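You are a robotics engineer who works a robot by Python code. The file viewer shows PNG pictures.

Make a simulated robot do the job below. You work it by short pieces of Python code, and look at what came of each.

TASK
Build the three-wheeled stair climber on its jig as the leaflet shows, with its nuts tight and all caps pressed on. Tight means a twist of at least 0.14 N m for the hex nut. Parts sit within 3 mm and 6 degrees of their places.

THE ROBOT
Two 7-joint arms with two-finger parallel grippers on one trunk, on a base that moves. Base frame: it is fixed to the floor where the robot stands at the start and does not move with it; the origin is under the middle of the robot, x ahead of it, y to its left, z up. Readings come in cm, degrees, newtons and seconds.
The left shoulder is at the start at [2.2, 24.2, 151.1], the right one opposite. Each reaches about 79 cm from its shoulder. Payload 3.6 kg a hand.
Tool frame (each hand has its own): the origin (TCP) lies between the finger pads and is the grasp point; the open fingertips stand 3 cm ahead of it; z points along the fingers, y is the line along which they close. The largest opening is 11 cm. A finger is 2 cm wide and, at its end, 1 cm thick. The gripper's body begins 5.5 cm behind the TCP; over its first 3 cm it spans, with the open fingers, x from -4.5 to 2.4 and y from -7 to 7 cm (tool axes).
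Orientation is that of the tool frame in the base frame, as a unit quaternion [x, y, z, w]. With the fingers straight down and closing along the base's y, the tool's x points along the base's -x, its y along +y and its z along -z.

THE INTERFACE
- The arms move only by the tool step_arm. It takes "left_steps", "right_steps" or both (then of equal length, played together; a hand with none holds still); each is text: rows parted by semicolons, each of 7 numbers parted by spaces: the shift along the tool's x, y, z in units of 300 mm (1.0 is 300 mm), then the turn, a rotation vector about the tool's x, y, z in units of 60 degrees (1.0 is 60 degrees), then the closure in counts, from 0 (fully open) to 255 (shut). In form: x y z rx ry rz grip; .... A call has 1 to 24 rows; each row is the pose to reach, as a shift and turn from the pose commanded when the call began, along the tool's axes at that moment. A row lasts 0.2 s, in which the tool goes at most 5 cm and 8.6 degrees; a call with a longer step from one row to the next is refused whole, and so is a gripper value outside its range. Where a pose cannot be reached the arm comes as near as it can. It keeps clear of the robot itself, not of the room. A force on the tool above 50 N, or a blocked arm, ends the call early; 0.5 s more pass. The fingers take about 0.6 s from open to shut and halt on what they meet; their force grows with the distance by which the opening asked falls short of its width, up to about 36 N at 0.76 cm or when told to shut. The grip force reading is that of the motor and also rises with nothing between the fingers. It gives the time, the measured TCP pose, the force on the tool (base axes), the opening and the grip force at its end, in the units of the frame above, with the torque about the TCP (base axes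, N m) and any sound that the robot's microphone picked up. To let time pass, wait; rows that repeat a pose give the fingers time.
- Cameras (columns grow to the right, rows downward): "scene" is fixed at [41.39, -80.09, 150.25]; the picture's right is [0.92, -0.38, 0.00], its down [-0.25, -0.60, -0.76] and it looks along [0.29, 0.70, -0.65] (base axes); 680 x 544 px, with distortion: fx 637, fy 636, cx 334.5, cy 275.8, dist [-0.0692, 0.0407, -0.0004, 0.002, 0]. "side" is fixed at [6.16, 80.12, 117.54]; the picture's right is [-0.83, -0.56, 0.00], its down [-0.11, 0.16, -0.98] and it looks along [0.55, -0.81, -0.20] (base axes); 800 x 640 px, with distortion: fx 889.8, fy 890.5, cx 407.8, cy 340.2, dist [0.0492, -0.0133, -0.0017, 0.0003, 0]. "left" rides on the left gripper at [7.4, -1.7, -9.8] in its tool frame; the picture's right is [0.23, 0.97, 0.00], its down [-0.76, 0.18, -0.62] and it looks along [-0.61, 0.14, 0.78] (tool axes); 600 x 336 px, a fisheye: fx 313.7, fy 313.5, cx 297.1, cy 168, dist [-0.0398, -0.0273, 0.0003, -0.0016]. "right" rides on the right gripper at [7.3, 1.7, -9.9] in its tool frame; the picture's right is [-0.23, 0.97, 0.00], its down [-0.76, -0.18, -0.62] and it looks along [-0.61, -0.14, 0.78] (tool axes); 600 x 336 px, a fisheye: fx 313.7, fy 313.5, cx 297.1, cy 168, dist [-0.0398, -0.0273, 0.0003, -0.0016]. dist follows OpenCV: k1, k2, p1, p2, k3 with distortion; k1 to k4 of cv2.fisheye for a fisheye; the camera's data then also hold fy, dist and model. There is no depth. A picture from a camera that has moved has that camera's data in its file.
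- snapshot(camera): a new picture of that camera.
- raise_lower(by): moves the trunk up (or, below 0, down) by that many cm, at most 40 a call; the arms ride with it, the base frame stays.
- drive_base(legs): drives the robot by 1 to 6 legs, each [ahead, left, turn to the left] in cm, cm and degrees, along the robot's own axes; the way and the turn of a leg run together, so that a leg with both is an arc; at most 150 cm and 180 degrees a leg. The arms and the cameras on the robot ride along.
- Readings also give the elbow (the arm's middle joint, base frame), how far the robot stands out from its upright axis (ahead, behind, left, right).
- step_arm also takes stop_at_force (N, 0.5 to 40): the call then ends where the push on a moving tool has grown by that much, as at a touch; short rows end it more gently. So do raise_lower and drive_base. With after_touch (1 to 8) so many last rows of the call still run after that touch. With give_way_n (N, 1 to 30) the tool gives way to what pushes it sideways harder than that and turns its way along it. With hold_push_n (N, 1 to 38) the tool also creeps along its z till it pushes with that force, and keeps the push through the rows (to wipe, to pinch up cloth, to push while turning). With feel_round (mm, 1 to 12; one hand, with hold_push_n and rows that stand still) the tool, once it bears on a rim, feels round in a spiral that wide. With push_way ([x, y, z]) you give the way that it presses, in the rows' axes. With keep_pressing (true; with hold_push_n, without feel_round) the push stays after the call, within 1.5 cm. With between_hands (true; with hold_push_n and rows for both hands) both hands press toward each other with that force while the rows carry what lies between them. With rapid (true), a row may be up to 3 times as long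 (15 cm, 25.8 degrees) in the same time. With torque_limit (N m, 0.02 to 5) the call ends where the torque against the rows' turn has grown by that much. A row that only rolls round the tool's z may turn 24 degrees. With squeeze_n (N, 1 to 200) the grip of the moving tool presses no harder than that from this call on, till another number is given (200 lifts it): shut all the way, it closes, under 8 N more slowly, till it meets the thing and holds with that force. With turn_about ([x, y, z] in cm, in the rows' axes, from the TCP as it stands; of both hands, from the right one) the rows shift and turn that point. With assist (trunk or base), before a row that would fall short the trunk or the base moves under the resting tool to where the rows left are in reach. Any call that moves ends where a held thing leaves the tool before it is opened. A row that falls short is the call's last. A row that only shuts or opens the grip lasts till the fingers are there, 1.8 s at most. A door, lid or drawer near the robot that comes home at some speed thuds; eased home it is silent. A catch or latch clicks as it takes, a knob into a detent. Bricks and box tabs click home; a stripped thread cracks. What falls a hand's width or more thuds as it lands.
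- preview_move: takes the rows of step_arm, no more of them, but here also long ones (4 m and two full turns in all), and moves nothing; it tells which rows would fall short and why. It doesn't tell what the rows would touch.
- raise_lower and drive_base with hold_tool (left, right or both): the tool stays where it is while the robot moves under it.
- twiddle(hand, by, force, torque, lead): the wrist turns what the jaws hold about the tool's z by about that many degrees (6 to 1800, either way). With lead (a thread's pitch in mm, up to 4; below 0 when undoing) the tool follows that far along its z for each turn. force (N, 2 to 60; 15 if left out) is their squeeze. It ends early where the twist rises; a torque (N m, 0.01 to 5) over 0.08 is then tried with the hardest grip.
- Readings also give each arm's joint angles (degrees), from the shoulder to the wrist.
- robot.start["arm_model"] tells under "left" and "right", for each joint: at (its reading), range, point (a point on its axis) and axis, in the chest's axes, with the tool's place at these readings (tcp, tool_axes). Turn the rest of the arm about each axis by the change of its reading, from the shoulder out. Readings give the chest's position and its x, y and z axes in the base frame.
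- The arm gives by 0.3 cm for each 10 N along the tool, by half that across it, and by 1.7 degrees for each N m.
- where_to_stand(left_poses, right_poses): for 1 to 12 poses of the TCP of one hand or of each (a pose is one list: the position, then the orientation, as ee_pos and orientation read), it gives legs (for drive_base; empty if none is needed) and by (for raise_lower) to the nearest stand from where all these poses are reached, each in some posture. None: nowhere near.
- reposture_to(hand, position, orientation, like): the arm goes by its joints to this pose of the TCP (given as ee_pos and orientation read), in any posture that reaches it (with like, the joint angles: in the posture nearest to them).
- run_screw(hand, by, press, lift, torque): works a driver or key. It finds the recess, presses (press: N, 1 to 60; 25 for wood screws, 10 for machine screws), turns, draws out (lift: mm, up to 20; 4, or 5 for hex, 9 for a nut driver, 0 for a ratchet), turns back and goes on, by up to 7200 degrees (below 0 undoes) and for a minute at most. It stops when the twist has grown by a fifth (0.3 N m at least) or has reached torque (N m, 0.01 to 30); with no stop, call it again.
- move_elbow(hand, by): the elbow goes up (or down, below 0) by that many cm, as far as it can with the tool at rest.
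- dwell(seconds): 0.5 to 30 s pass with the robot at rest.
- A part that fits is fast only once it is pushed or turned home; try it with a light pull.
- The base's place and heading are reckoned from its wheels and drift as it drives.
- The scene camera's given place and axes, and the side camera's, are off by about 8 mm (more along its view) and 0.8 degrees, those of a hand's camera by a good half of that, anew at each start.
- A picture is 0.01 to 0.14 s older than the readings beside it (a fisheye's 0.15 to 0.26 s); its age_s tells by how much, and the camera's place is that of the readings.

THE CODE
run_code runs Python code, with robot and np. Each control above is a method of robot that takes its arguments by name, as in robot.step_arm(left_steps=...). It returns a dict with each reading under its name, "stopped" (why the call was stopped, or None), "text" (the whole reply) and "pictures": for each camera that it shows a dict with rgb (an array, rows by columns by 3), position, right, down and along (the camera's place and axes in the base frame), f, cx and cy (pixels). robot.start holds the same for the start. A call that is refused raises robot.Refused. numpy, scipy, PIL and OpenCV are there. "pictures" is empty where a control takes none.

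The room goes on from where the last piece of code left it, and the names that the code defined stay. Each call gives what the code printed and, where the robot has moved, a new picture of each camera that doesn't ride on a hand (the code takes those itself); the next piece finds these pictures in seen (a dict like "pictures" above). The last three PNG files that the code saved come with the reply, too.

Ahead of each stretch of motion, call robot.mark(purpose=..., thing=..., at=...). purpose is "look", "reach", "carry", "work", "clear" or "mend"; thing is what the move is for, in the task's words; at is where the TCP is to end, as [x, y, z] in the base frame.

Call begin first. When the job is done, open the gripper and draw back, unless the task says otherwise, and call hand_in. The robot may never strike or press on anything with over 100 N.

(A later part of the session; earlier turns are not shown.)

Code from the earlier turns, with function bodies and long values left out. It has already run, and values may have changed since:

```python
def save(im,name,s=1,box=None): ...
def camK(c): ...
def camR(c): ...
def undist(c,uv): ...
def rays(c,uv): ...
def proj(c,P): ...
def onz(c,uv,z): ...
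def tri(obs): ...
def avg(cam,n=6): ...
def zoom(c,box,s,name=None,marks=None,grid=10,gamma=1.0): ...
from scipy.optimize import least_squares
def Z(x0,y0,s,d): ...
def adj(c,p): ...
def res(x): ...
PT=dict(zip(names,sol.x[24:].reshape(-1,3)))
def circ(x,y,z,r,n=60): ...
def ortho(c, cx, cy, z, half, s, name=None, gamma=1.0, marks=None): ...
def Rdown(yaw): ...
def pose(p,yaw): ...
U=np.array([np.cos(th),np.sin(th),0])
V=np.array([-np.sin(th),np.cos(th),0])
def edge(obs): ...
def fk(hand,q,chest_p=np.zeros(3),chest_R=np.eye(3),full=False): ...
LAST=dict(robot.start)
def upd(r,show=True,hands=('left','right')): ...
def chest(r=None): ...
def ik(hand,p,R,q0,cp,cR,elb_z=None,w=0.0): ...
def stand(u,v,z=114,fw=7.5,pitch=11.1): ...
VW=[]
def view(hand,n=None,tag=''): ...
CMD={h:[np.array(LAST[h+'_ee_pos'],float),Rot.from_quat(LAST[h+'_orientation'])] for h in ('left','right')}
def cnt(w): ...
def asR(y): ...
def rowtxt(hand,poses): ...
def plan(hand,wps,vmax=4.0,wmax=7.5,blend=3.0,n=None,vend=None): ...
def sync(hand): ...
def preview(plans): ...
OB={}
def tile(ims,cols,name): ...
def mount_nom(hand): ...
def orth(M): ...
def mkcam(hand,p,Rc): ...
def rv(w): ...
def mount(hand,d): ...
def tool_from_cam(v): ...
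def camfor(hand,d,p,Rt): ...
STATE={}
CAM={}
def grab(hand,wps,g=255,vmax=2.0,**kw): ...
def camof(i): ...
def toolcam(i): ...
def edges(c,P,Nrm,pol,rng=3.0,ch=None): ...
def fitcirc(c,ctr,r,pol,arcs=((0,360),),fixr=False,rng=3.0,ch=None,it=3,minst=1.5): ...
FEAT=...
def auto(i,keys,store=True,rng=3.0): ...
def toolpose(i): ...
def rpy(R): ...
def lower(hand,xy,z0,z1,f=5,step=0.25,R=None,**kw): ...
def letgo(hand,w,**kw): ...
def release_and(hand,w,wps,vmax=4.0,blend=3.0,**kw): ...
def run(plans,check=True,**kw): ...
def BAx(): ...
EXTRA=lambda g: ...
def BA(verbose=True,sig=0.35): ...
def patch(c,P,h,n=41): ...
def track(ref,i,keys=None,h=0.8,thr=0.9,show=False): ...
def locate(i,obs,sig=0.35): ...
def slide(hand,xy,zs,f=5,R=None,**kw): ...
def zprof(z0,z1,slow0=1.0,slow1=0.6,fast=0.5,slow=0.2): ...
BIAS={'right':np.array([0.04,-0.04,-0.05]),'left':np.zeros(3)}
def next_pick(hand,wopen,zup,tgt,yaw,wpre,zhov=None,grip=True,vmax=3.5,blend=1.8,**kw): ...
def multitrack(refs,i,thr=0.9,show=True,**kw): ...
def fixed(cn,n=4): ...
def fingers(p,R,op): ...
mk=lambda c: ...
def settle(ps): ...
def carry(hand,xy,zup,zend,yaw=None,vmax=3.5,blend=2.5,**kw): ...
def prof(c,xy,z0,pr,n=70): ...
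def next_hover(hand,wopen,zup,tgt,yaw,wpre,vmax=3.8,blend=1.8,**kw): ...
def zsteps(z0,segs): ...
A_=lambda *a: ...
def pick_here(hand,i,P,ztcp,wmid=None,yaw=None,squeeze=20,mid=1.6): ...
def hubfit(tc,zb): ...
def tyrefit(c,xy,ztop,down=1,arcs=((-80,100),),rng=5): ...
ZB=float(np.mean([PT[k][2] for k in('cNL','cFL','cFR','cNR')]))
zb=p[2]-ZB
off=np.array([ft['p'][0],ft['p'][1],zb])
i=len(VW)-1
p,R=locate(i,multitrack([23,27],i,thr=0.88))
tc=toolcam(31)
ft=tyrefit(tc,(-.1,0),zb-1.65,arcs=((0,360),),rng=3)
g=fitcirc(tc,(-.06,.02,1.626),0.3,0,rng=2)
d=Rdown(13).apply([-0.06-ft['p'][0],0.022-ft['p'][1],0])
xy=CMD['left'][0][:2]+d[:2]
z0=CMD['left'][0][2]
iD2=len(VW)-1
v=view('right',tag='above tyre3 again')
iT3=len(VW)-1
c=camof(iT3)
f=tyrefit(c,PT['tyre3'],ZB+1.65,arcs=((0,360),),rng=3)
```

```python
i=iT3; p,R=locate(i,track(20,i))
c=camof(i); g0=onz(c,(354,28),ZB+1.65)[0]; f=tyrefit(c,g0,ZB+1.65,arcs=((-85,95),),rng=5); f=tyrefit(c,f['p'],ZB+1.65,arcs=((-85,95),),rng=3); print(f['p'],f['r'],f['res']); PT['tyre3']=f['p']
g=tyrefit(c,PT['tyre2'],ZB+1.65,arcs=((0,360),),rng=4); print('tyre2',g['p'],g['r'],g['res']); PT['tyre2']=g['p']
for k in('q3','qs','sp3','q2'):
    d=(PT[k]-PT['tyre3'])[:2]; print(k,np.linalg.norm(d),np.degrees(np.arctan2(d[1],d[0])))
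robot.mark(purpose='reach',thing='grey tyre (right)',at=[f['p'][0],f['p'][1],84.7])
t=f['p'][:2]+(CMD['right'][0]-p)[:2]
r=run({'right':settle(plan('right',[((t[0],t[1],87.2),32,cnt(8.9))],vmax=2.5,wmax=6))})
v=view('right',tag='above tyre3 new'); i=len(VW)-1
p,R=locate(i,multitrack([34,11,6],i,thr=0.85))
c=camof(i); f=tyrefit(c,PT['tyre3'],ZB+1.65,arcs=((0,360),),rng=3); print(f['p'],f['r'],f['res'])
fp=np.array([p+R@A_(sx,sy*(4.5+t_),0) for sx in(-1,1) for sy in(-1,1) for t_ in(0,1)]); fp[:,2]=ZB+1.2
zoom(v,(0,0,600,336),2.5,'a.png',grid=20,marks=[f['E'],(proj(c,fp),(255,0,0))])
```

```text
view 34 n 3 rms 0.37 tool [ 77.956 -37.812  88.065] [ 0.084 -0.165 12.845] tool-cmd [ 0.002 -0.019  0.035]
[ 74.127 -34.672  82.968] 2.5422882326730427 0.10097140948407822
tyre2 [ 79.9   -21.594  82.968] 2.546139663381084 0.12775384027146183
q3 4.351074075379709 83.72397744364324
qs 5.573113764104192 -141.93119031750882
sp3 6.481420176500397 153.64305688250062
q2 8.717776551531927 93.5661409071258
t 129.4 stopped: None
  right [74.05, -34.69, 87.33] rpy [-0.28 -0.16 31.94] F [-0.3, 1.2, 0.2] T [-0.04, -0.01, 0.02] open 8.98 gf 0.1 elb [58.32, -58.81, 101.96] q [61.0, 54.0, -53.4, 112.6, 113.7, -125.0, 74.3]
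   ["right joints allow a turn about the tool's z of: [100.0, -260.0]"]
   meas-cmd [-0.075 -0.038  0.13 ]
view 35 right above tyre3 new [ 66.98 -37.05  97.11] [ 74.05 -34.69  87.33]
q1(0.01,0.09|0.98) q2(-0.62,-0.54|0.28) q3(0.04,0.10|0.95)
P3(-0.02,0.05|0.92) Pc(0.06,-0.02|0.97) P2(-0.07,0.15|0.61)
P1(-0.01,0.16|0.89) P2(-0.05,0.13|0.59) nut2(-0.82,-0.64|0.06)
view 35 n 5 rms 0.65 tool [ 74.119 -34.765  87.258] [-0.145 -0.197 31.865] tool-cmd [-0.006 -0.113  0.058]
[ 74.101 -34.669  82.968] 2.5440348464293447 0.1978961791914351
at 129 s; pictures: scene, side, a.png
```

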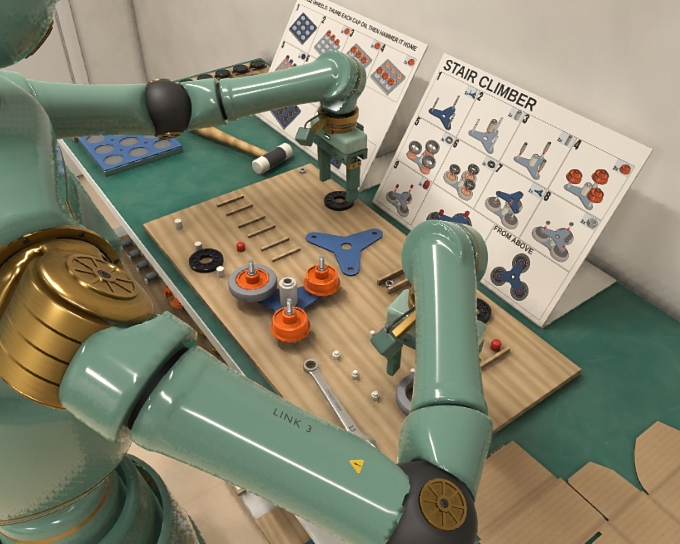

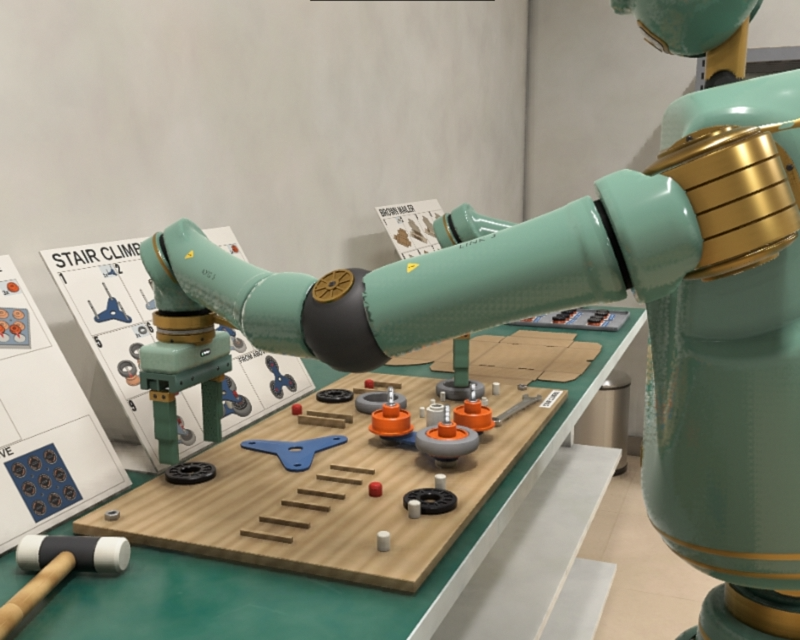

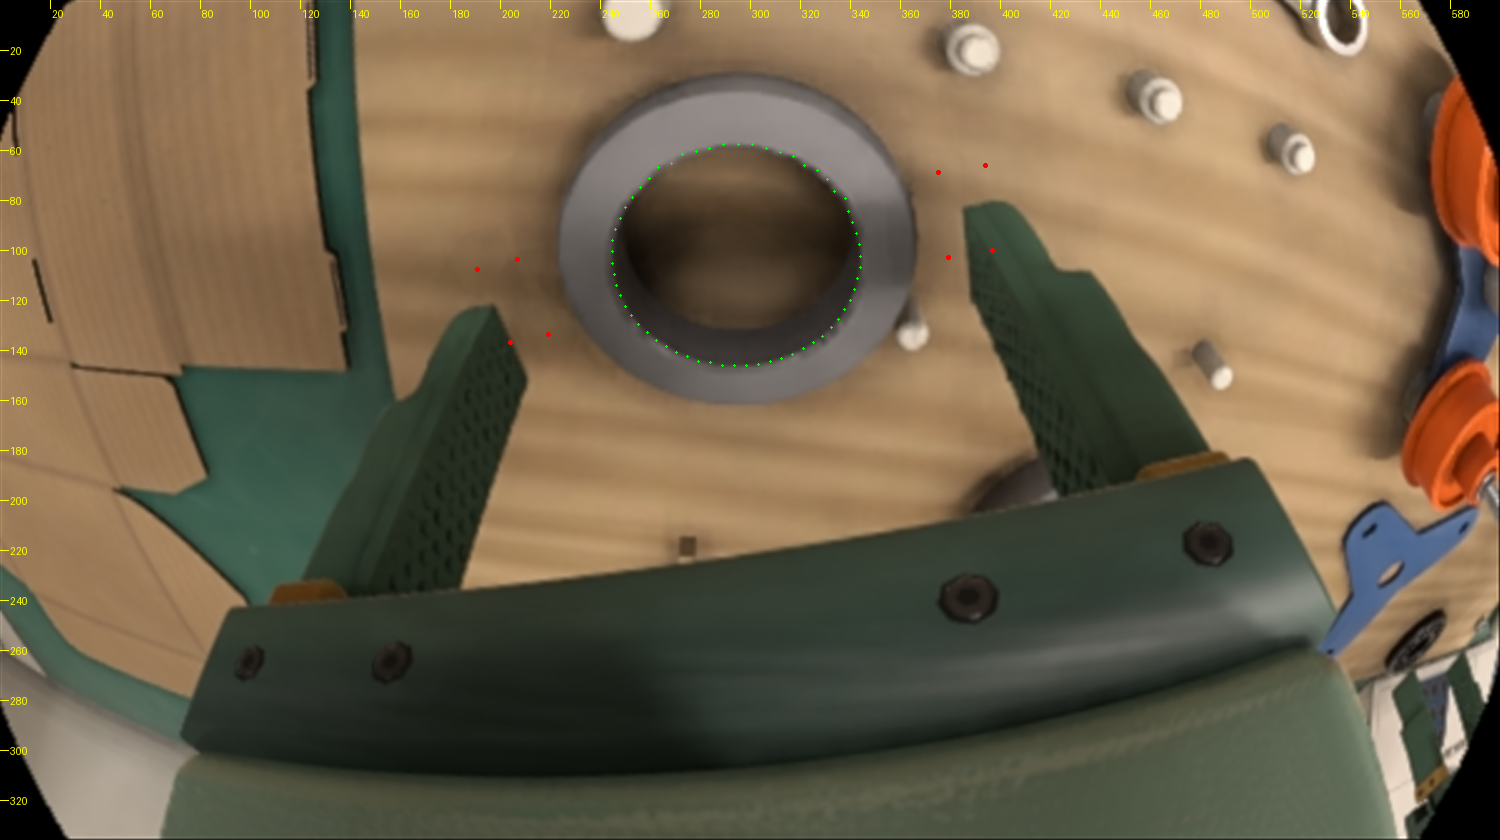

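```python
r=pick_here('right',35,f['p'],ZB+3.35,8.7,squeeze=25)
v=view('right',tag='tyre3 gripped'); i=len(VW)-1
p,R=locate(i,track(35,i,thr=0.85)); zb=p[2]-ZB; print('zb',zb)
tc=toolcam(i); ft=tyrefit(tc,(0,0),zb-1.65,arcs=((0,360),),rng=4); print(ft['p'],ft['r'],ft['res']); zoom(tc,(180,20,420,210),3,'a.png',marks=[ft['E']])
assert 6.8<LAST['right_opening']<7.9 and ft['res']<0.5
off=np.array([ft['p'][0],ft['p'][1],zb]); BIAS['right']=A_(0.03,-0.05,0.03)
xy=(PT['Ct']-Rdown(32).apply(off)-BIAS['right'])[:2]
robot.mark(purpose='carry',thing='grey tyre (right)',at=[xy[0],xy[1],87.0])
r=carry('right',xy,94.0,86.6+zb+0.3)
v=view('right',tag='tyre3 near C'); i=len(VW)-1
p,R=locate(i,multitrack([18,15,35],i,thr=0.88,show=False)); b=R.T@(PT['Ct']-p); print('Ct in tool',b,off)
tc=toolcam(i); ft=tyrefit(tc,off,zb-1.65,arcs=((0,360),),rng=3); print(ft['p'],ft['r'],ft['res'])
g=fitcirc(tc,b,0.3,0,rng=2); print('bolt top',g['p'],g['r'],g['res'])
c=camof(i); zoom(v,(0,0,600,336),2.5,'c.png',grid=20,marks=list(OB[i].values())+[(proj(c,circ(*PT['Ct'],0.3)),(255,0,0)),ft['E']])
```

```text
t 131.2 stopped: None
  right [74.1, -34.59, 84.82] rpy [-0.11  0.03 31.8 ] F [-0.3, 0.2, -0.1] T [0.02, 0.0, 0.05] open 7.47 gf 24.2 elb [57.9, -58.71, 100.73] q [57.3, 52.9, -53.0, 111.1, 108.6, -121.8, 71.1]
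   ["right joints allow a turn about the tool's z of: [100.0, -260.0]"]
   meas-cmd [-0.007 -0.034  0.21 ]
view 36 right tyre3 gripped [ 67.02 -37.03  94.46] [ 74.1  -34.59  84.82]
view 36 n 3 rms 0.53 tool [ 74.157 -34.641  84.653] [ 0.023 -0.063 31.781] tool-cmd [ 0.05  -0.085  0.043]
zb 3.3347865930384017
[ 0.091 -0.004  1.685] 2.5407629366026665 0.21361540329461637
t 134.1 stopped: None
  right [61.58, -16.8, 90.42] rpy [-0.11  0.03 31.8 ] F [0.1, 1.0, -0.5] T [0.01, 0.0, 0.01] open 7.47 gf 23.8 elb [65.95, -44.79, 103.78] q [79.6, 27.9, -76.6, 123.2, 121.7, -128.8, 118.8]
   ["right joints allow a turn about the tool's z of: [60.0, -310.0]"]
   meas-cmd [-0.138 -0.093  0.185]
view 37 right tyre3 near C [ 54.51 -19.2  100.2 ] [ 61.58 -16.8   90.42]
view 37 n 8 rms 0.77 tool [ 61.702 -16.846  90.438] [-0.095 -0.037 31.846] tool-cmd [-0.016 -0.139  0.204]
Ct in tool [0.007 0.05  1.666] [ 0.091 -0.004  3.335]
[ 0.085 -0.009  1.685] 2.5416364051773144 0.19442268351550113
bolt top [-0.031  0.03   1.666] 0.36128549627174283 0.3283665636318325
at 134 s; pictures: scene, side, a.png, c.png
```

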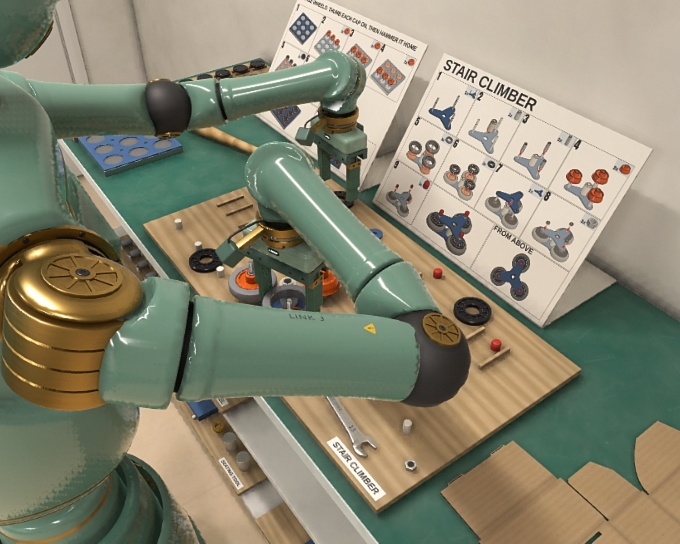

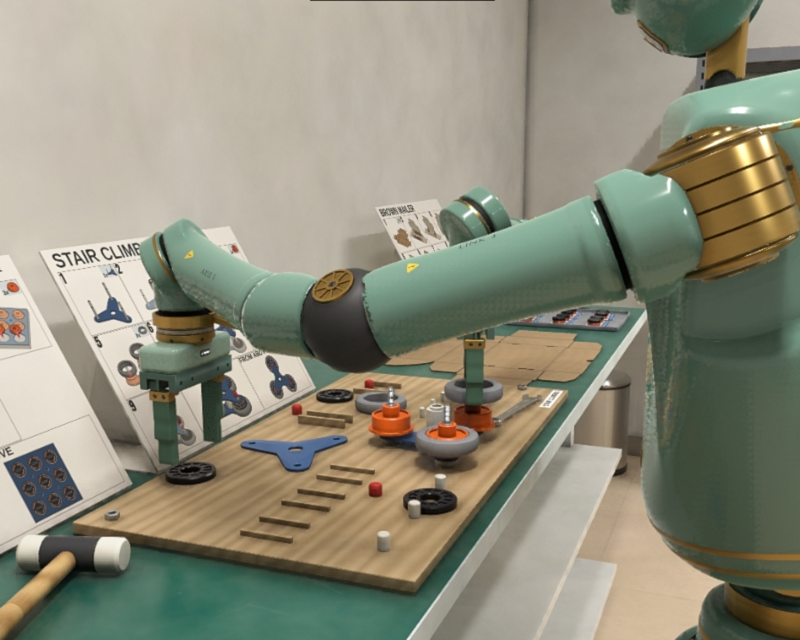

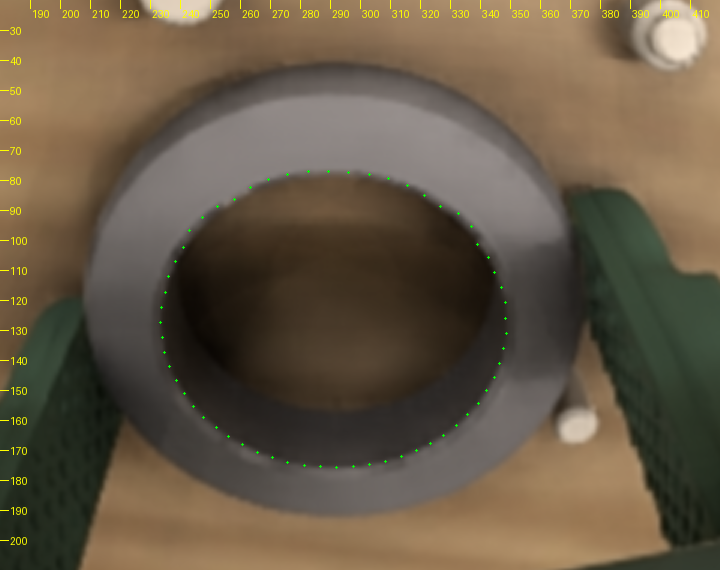

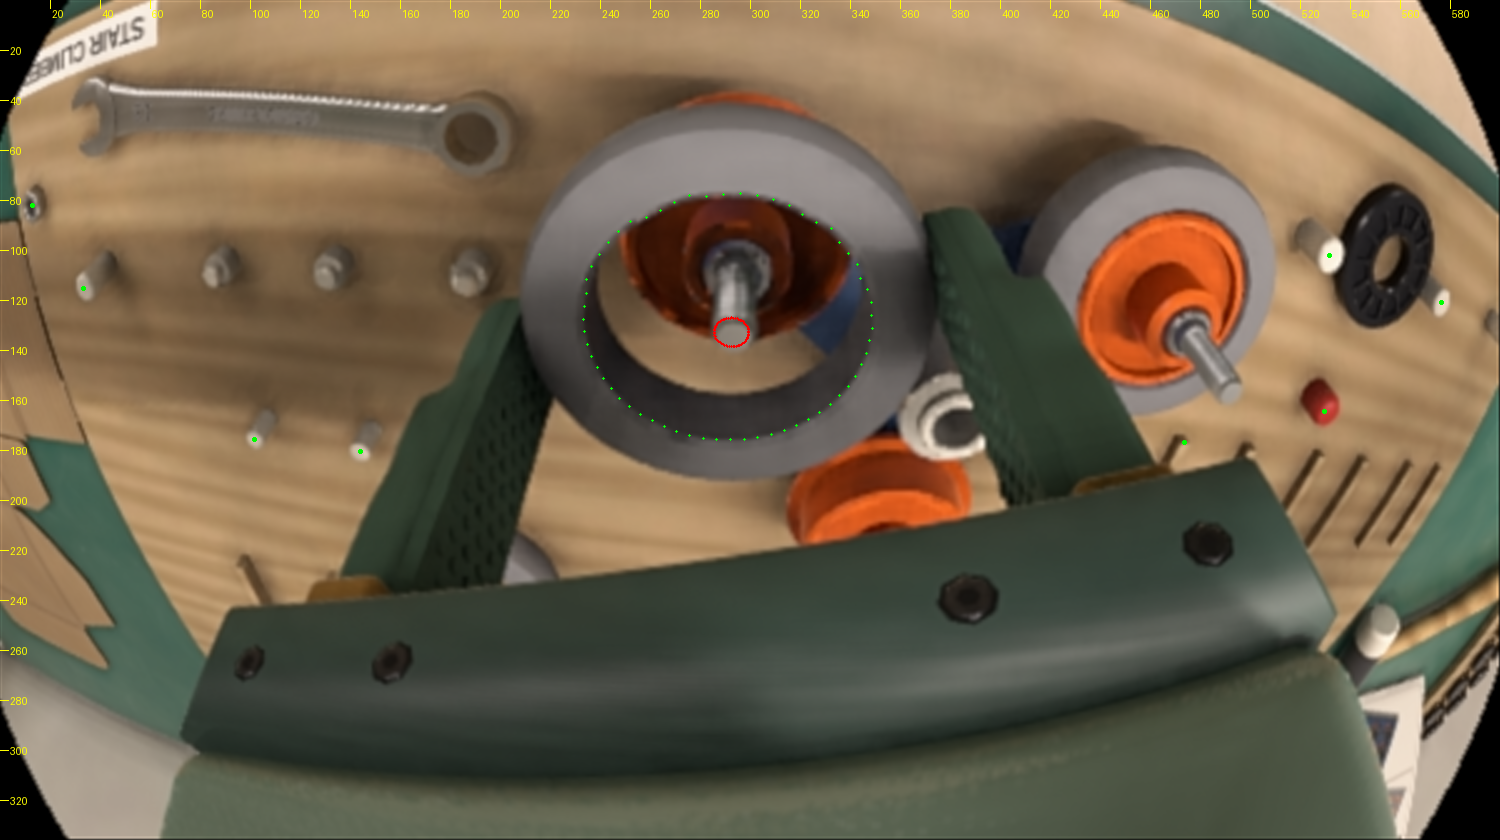

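```python
d=CMD['right'][1].apply([-0.01-ft['p'][0],0.04-ft['p'][1],0]); print(d)
xy=CMD['right'][0][:2]+d[:2]; z0=CMD['right'][0][2]
r=slide('right',xy,zsteps(z0,[(88.9,.4),(88.1,.2),(87.2,.3),(86.55,.18)]),f=8)
v=view('right',tag='tyre3 down'); zoom(v,(180,20,420,220),4,'a.png')
print('seat z',LAST['right_ee_pos'][2]-zb)
```

```text
[0.055 0.092 0.   ]
t 137.9 stopped: stopped in row 15 (right hand): the force on the tool changed by as much as was asked; the commanded pose now lies on the row's line, as far along as the tool got
  right [61.66, -16.76, 86.97] rpy [-0.14 -0.08 31.8 ] F [0.6, 0.6, 1.9] T [-0.05, 0.0, 0.01] open 7.47 gf 24.1 elb [64.59, -44.89, 100.74] q [73.2, 27.5, -76.3, 121.5, 114.7, -128.6, 115.8]
   ["right joints allow a turn about the tool's z of: [60.0, -300.0]", "stopped in row 15 (right hand): the force on the tool changed by as much as was asked; the commanded pose now lies on the row's line, as far along as the tool got"]
   meas-cmd [-0.113 -0.145  0.42 ]
view 38 right tyre3 down [ 54.71 -18.99  96.71] [ 61.66 -16.76  86.97]
seat z 83.6352134069616
at 138 s; pictures: scene, side, a.png
```

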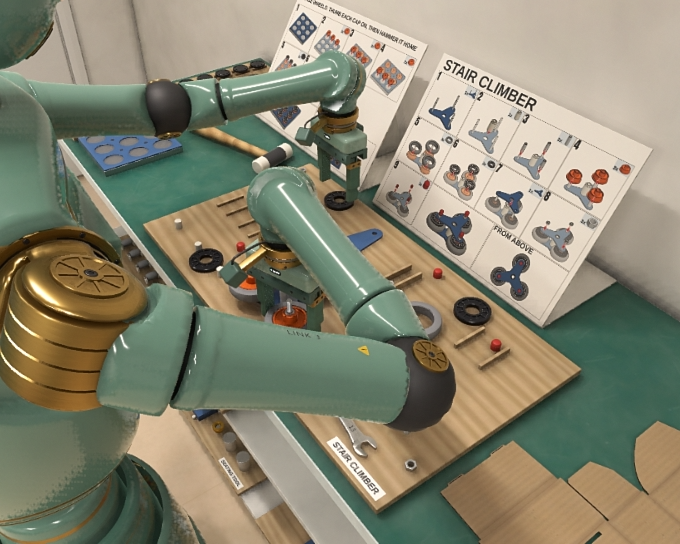

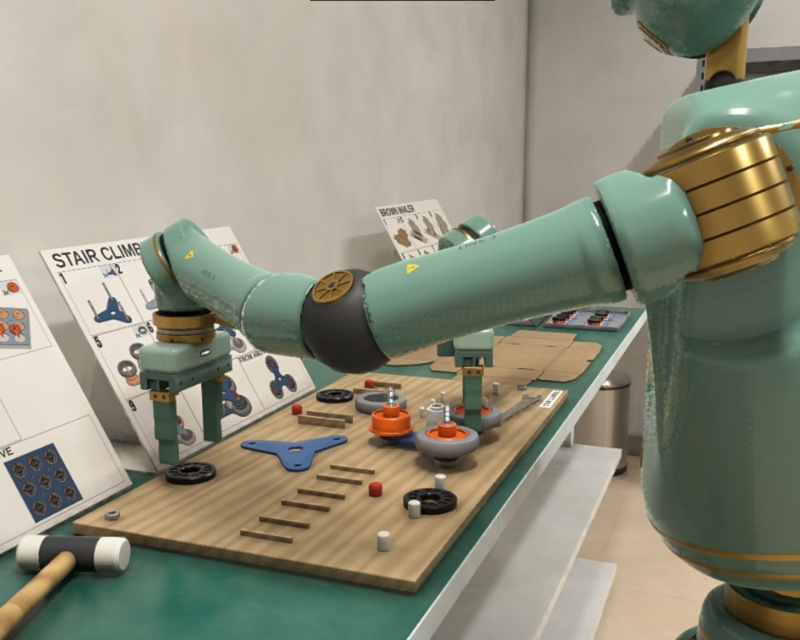

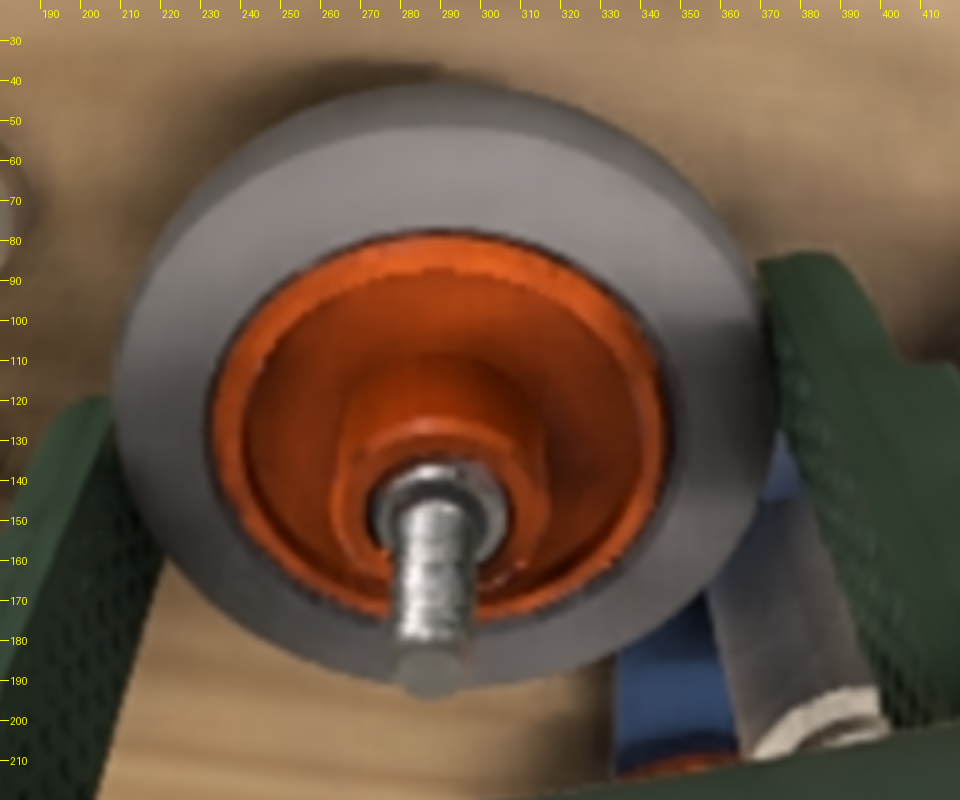

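```python
BIAS['right']=A_(0.02,-0.07,0.0)
robot.mark(purpose='reach',thing='grey tyre (middle)',at=[79.9,-21.6,84.7])
r=next_hover('right',8.5,93.6,(*PT['tyre2'][:2],87.4),13,9.0)
v=view('right',tag='above tyre2'); i=len(VW)-1
p,R=locate(i,multitrack([11,6,35],i,thr=0.85))
c=camof(i); f=tyrefit(c,PT['tyre2'],ZB+1.65,arcs=((0,360),),rng=4); print(f['p'],f['r'],f['res'])
zoom(v,(0,0,600,336),2.5,'a.png',grid=20,marks=[f['E']]+[proj(c,PT[k]) for k in('P1','P2','P3','Pc','nut2','cap2','cap3','disc3','q3','q2')])
```

```text
t 141.1 stopped: None
  right [79.85, -21.66, 87.45] rpy [-0.24 -0.09 13.1 ] F [0.6, -0.4, 0.0] T [0.02, 0.0, 0.07] open 8.96 gf 0.1 elb [65.03, -46.28, 102.1] q [74.1, 29.3, -63.1, 88.5, 110.5, -126.6, 95.8]
   ["right joints allow a turn about the tool's z of: [80.0, -280.0]"]
   meas-cmd [-0.03  -0.136  0.05 ]
view 39 right above tyre2 [ 72.48 -21.49  97.21] [ 79.85 -21.66  87.45]
P3(0.02,-0.10|0.92) Pc(0.12,-0.25|0.97) P2(-0.08,-0.12|0.93)
nut2(-0.02,-0.05|0.95)

view 39 n 4 rms 1.56 tool [ 79.966 -21.566  87.447] [-0.163 -0.032 13.14 ] tool-cmd [ 0.086 -0.042  0.047]
[ 79.872 -21.666  82.968] 2.5462333828788957 0.3919340438836348
at 141 s; pictures: scene, side, a.png
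```

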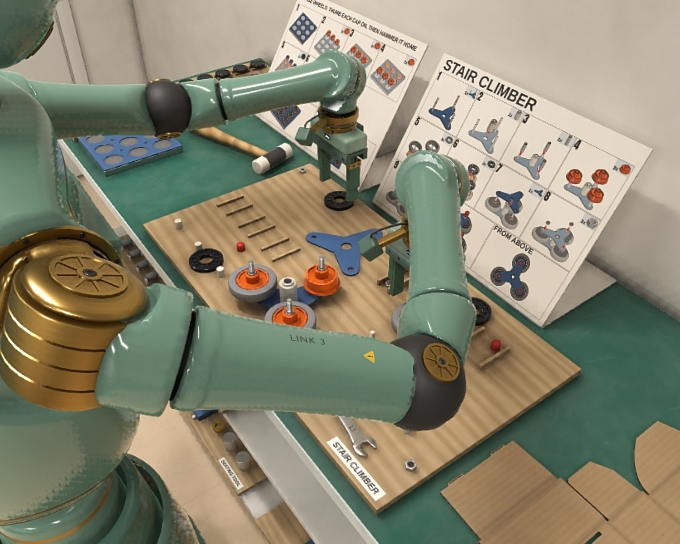

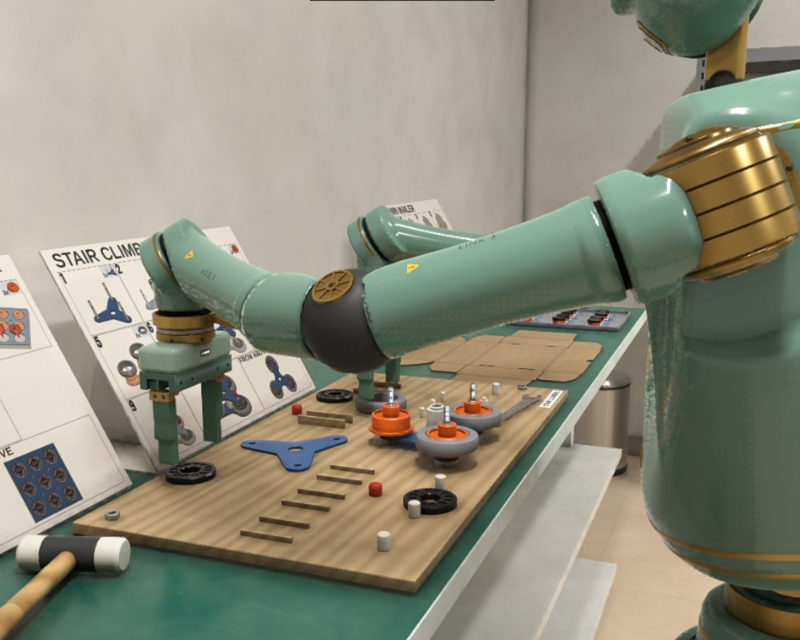

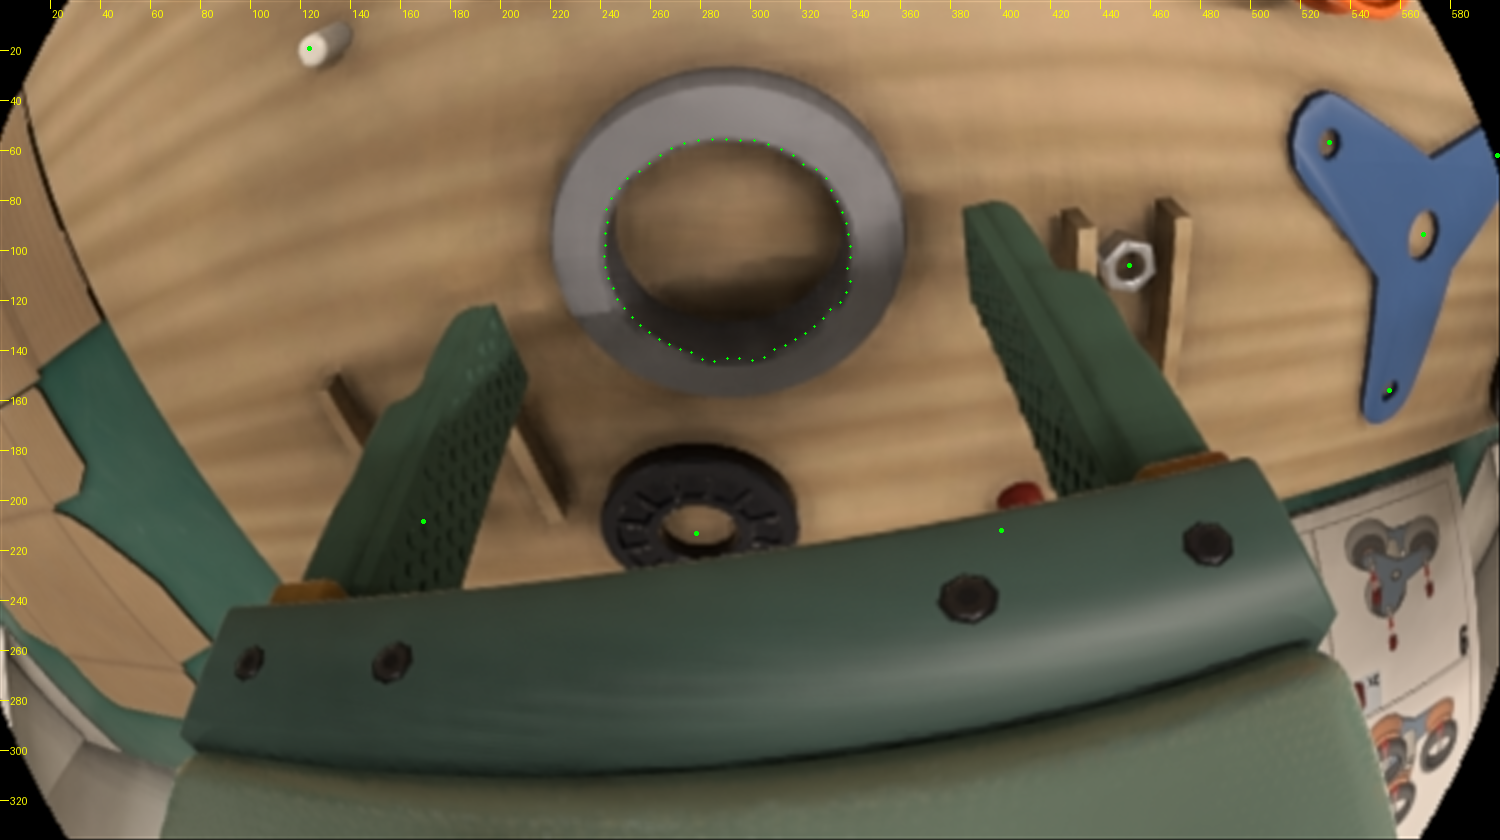

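```python
r=pick_here('right',39,f['p'],ZB+3.35,8.7,squeeze=25)
v=view('right',tag='tyre2 gripped'); i=len(VW)-1
p,R=locate(i,track(39,i,thr=0.85)); zb=p[2]-ZB; print('zb',zb)
tc=toolcam(i); ft=tyrefit(tc,(0,0),zb-1.65,arcs=((0,360),),rng=4); print(ft['p'],ft['r'],ft['res'])
assert 6.8<LAST['right_opening']<7.9 and ft['res']<0.5
off=np.array([ft['p'][0],ft['p'][1],zb]); BIAS['right']=A_(0.03,-0.07,0.05)
xy=(PT['Bt']-Rdown(13).apply(off)-BIAS['right'])[:2]
robot.mark(purpose='carry',thing='grey tyre (middle)',at=[xy[0],xy[1],87.0])
r=carry('right',xy,94.0,86.6+zb+0.3)
v=view('right',tag='tyre2 near B'); i=len(VW)-1
p,R=locate(i,multitrack([13,11,6,35],i,thr=0.88,show=False)); b=R.T@(PT['Bt']-p); print('Bt in tool',b,off)
tc=toolcam(i); ft=tyrefit(tc,off,zb-1.65,arcs=((0,360),),rng=3); print(ft['p'],ft['r'],ft['res'])
g=fitcirc(tc,b,0.3,0,rng=2); print('bolt top',g['p'],g['r'],g['res'])
c=camof(i); zoom(v,(0,0,600,336),2.5,'c.png',grid=20,marks=list(OB[i].values())+[(proj(c,circ(*PT['Bt'],0.3)),(255,0,0)),ft['E']])
zoom(v,(260,90,330,160),8,'a.png',marks=[(proj(c,circ(*PT['Bt'],0.3)),(255,0,0)),g['E']])
```

```text
t 142.9 stopped: None
  right [79.8, -21.64, 84.75] rpy [-0.23  0.03 13.21] F [-1.0, 1.5, 1.9] T [-0.01, 0.01, 0.0] open 7.52 gf 23.7 elb [64.53, -45.99, 100.49] q [70.8, 28.8, -62.7, 87.2, 105.6, -123.3, 92.4]
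   ["right joints allow a turn about the tool's z of: [80.0, -270.0]"]
   meas-cmd [ 0.013 -0.016  0.129]
view 40 right tyre2 gripped [ 72.42 -21.56  94.39] [ 79.8  -21.64  84.75]
view 40 n 4 rms 1.41 tool [ 79.814 -21.636  84.574] [-0.201  0.018 13.125] tool-cmd [ 0.028 -0.012 -0.047]
zb 3.255479217215651
[-0.049  0.005  1.605] 2.565518546036196 0.3944346948631958
t 145.6 stopped: None
  right [69.3, -9.55, 89.96] rpy [-0.24 -0.09 13.21] F [-0.3, 0.1, 0.2] T [-0.01, -0.03, 0.0] open 7.51 gf 23.6 elb [66.41, -38.05, 104.52] q [82.0, 15.3, -75.3, 96.8, 117.2, -126.5, 122.0]
   ["right joints allow a turn about the tool's z of: [100.0, -310.0]"]
   meas-cmd [-0.142 -0.075 -0.195]
view 41 right tyre2 near B [61.86 -9.46 99.76] [69.3  -9.55 89.96]
view 41 n 4 rms 0.45 tool [69.381 -9.503 89.985] [-0.148 -0.059 13.193] tool-cmd [-0.061 -0.028 -0.17 ]
Bt in tool [-0.127 -0.054  1.182] [-0.049  0.005  3.255]
[-0.083 -0.009  1.605] 2.5451454402147355 0.22722213131928637
bolt top [-0.177  0.056  1.182] 0.3551737518887303 0.34666554802465466
at 146 s; pictures: scene, side, c.png, a.png
```

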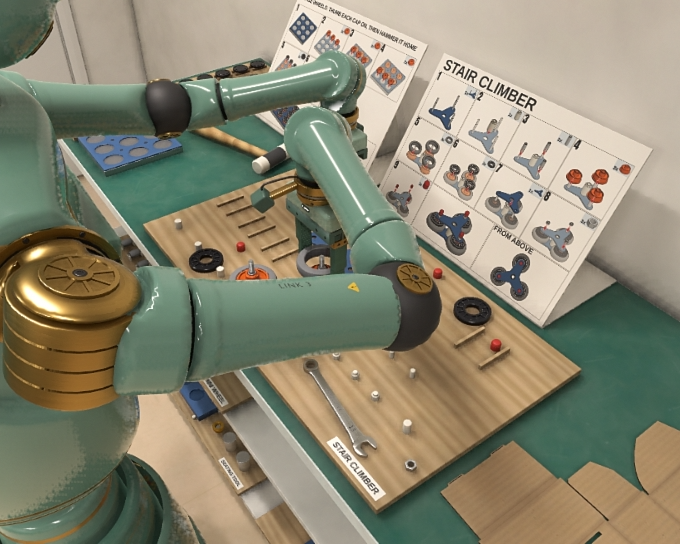

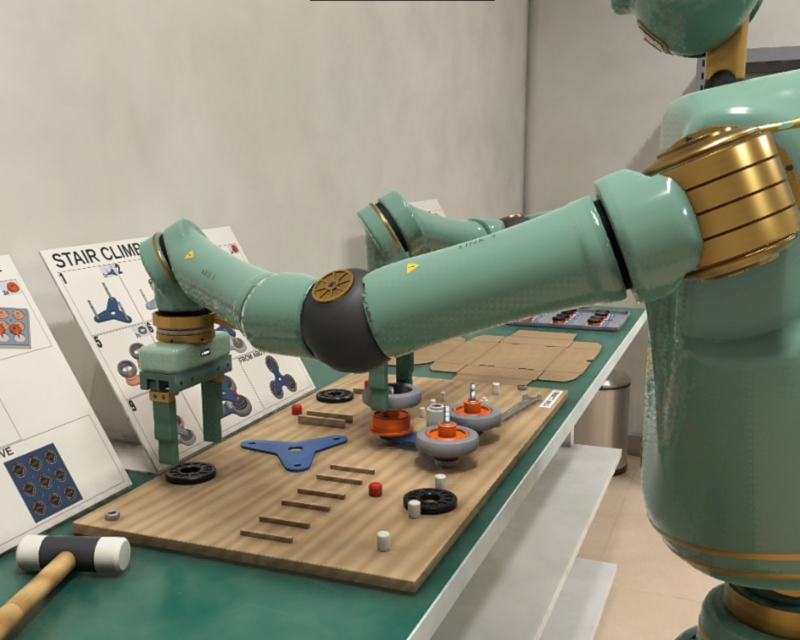

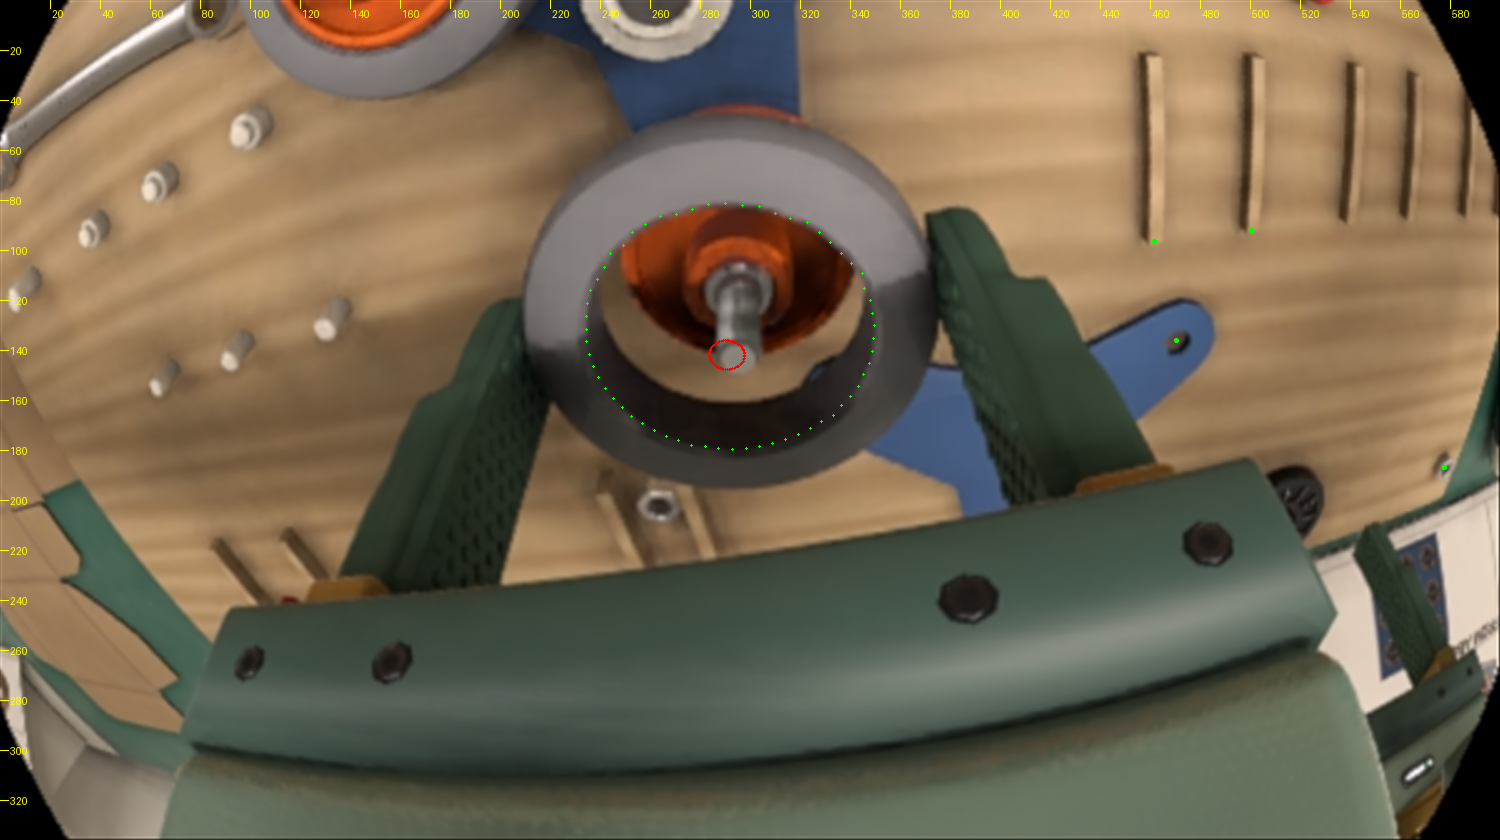

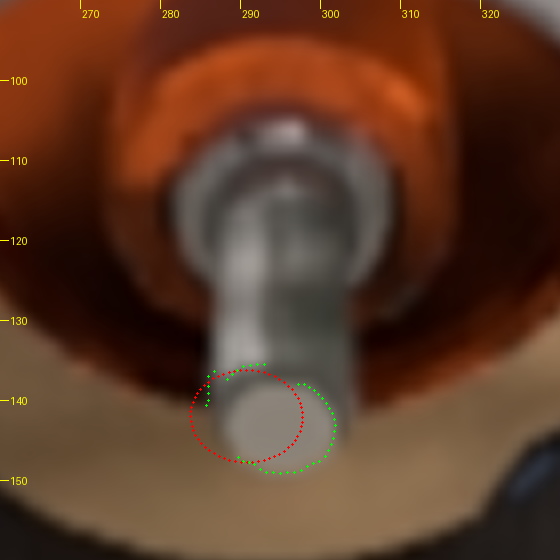

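```python
i=41; o=dict(OB[i]); o['Bt']=A_(294.9,143.3); o.update(Z(0,0,2.5,dict(q1=(325,328),q2=(231,360),q3=(158,387),nut2=(659,506))))
p,R=locate(i,o); auto(i,['q1','q2','q3'],rng=1.5); p,R=locate(i,OB[i])
b=R.T@(PT['Bt']-p); b2=onz(toolcam(i),o['Bt'],b[2])[0]; print(b,b2)
d=CMD['right'][1].apply([b2[0]+0.075,b2[1]+0.005,0]); print(d)
xy=CMD['right'][0][:2]+d[:2]; z0=CMD['right'][0][2]
r=slide('right',xy,zsteps(z0,[(89.0,.3),(88.2,.2),(87.3,.3),(86.6,.18)]),f=8)
v=view('right',tag='tyre2 down'); zoom(v,(180,20,420,220),4,'a.png')
print('seat z',LAST['right_ee_pos'][2]-zb)
```

```text
view 41 n 9 rms 1.43 tool [69.259 -9.636 90.153] [-0.186 -0.051 13.135] tool-cmd [-0.183 -0.161 -0.003]
q1 d [ 0.032 -0.052] r 0.363 res 0.13 n 60 [129.699 131.706]
q2 d [ 0.036 -0.053] r 0.355 res 0.21 n 60 [ 91.512 144.454]
q3 d [ 0.028 -0.151] r 0.318 res 0.28 n 60 [ 62.093 155.132]
view 41 n 9 rms 1.21 tool [69.276 -9.634 90.1  ] [-0.086 -0.071 13.152] tool-cmd [-0.167 -0.159 -0.056]
[-0.259  0.048  1.296] [-0.301  0.082  1.296]
[0.201 0.136 0.   ]
t 148.2 stopped: stopped in row 10 (right hand): the force on the tool changed by as much as was asked; the commanded pose now lies on the row's line, as far along as the tool got
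  right [69.64, -9.37, 88.29] rpy [-0.09  0.24 13.1 ] F [-0.9, -1.2, -0.3] T [-0.01, 0.03, 0.03] open 7.51 gf 23.8 elb [66.18, -37.88, 103.28] q [79.8, 14.9, -75.4, 95.1, 114.0, -124.9, 119.5]
   ["right joints allow a turn about the tool's z of: [60.0, -310.0]", "stopped in row 10 (right hand): the force on the tool changed by as much as was asked; the commanded pose now lies on the row's line, as far along as the tool got"]
   meas-cmd [-0.003 -0.031  1.69 ]
view 42 right tyre2 down [62.14 -9.27 98.14] [69.64 -9.37 88.29]
seat z 85.03452078278436
at 148 s; pictures: scene, side, a.png
```

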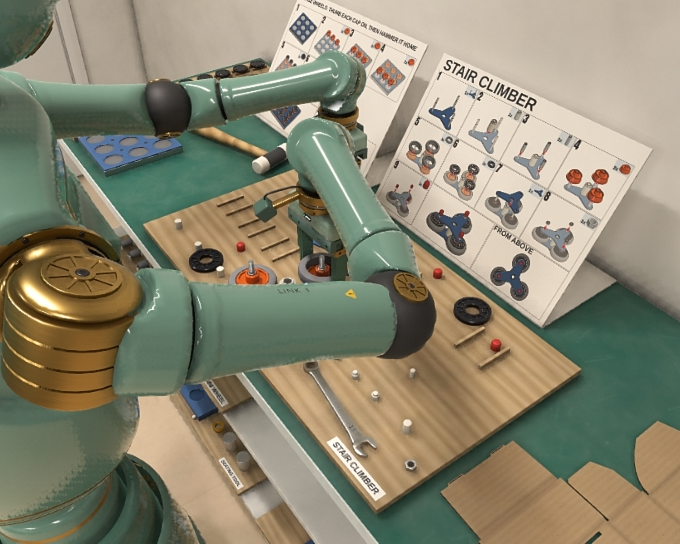

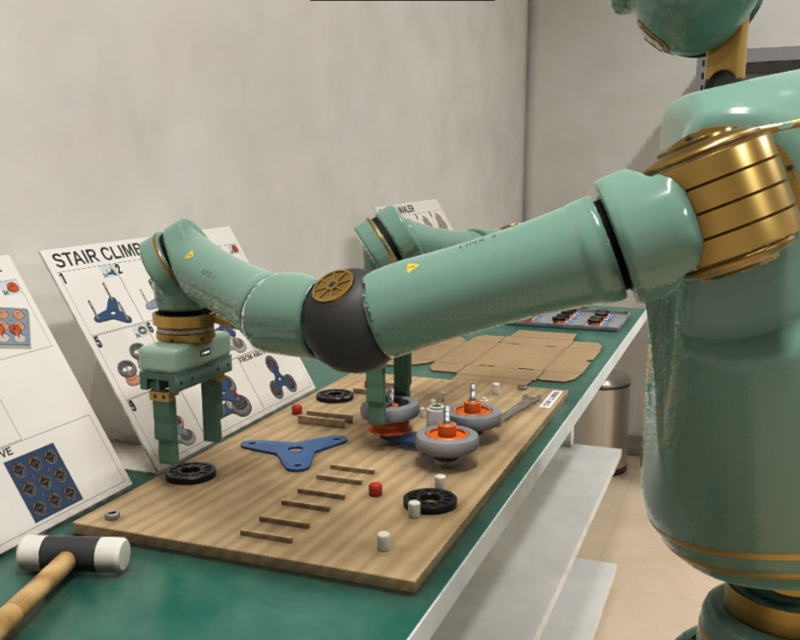

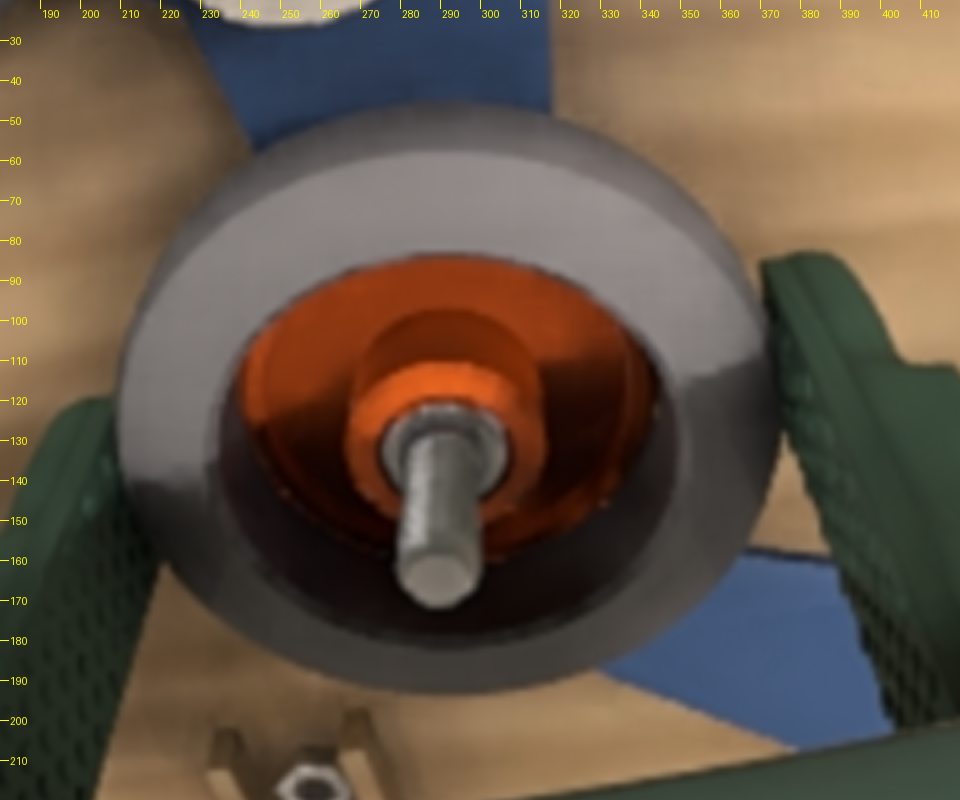

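```python
i=42; tc=toolcam(i)
zt=LAST['right_ee_pos'][2]-0.03-PT['Bt'][2]
b=onz(tc,(289.8,165.2),zt)[0]; print('bolt in tool',b)
def ringpose(tc,x0,r,arcs=((0,360),),fixz=None):
    x=np.array(x0,float); a=np.radians(np.concatenate([np.arange(a0,a1,5) for a0,a1 in arcs]))
    def pts(x):
        Rr=rv([x[3],x[4],0]); N=np.c_[np.cos(a),np.sin(a),0*a]@Rr.T; return x[:3]+r*N,N
    for it in range(4):
        P,N=pts(x); E,st,ok=edges(tc,P,N,0,4 if it==0 else 2); ok&=st>1.0
        def f(y):
            n=rv([y[3],y[4],0])[:,2]; d=rays(tc,E[ok]); t=((y[:3]-tc['position'])@n)/(d@n); Q=tc['position']+d*t[:,None]
            return np.r_[(np.linalg.norm(Q-y[:3],axis=1)-r)/0.02,(y[2]-x0[2])/0.03,y[3]/0.5]
        x=least_squares(f,x,loss='cauchy').x
    return x,E[ok]
for j in (40,41,42):
    x,E=ringpose(toolcam(j),(-.08,0,1.62,0,0),2.545); print(j,x)
zoom(tc,(180,20,420,220),4,'a.png',marks=[E])
```

```text
bolt in tool [-0.015 -0.038 -0.543]
40 [-0.044 -0.008  1.618 -0.205 -1.758]
41 [-0.073 -0.033  1.618 -1.649 -2.072]
42 [-0.155 -0.03   1.613  0.152 -3.395]
at 148 s; pictures: a.png
```

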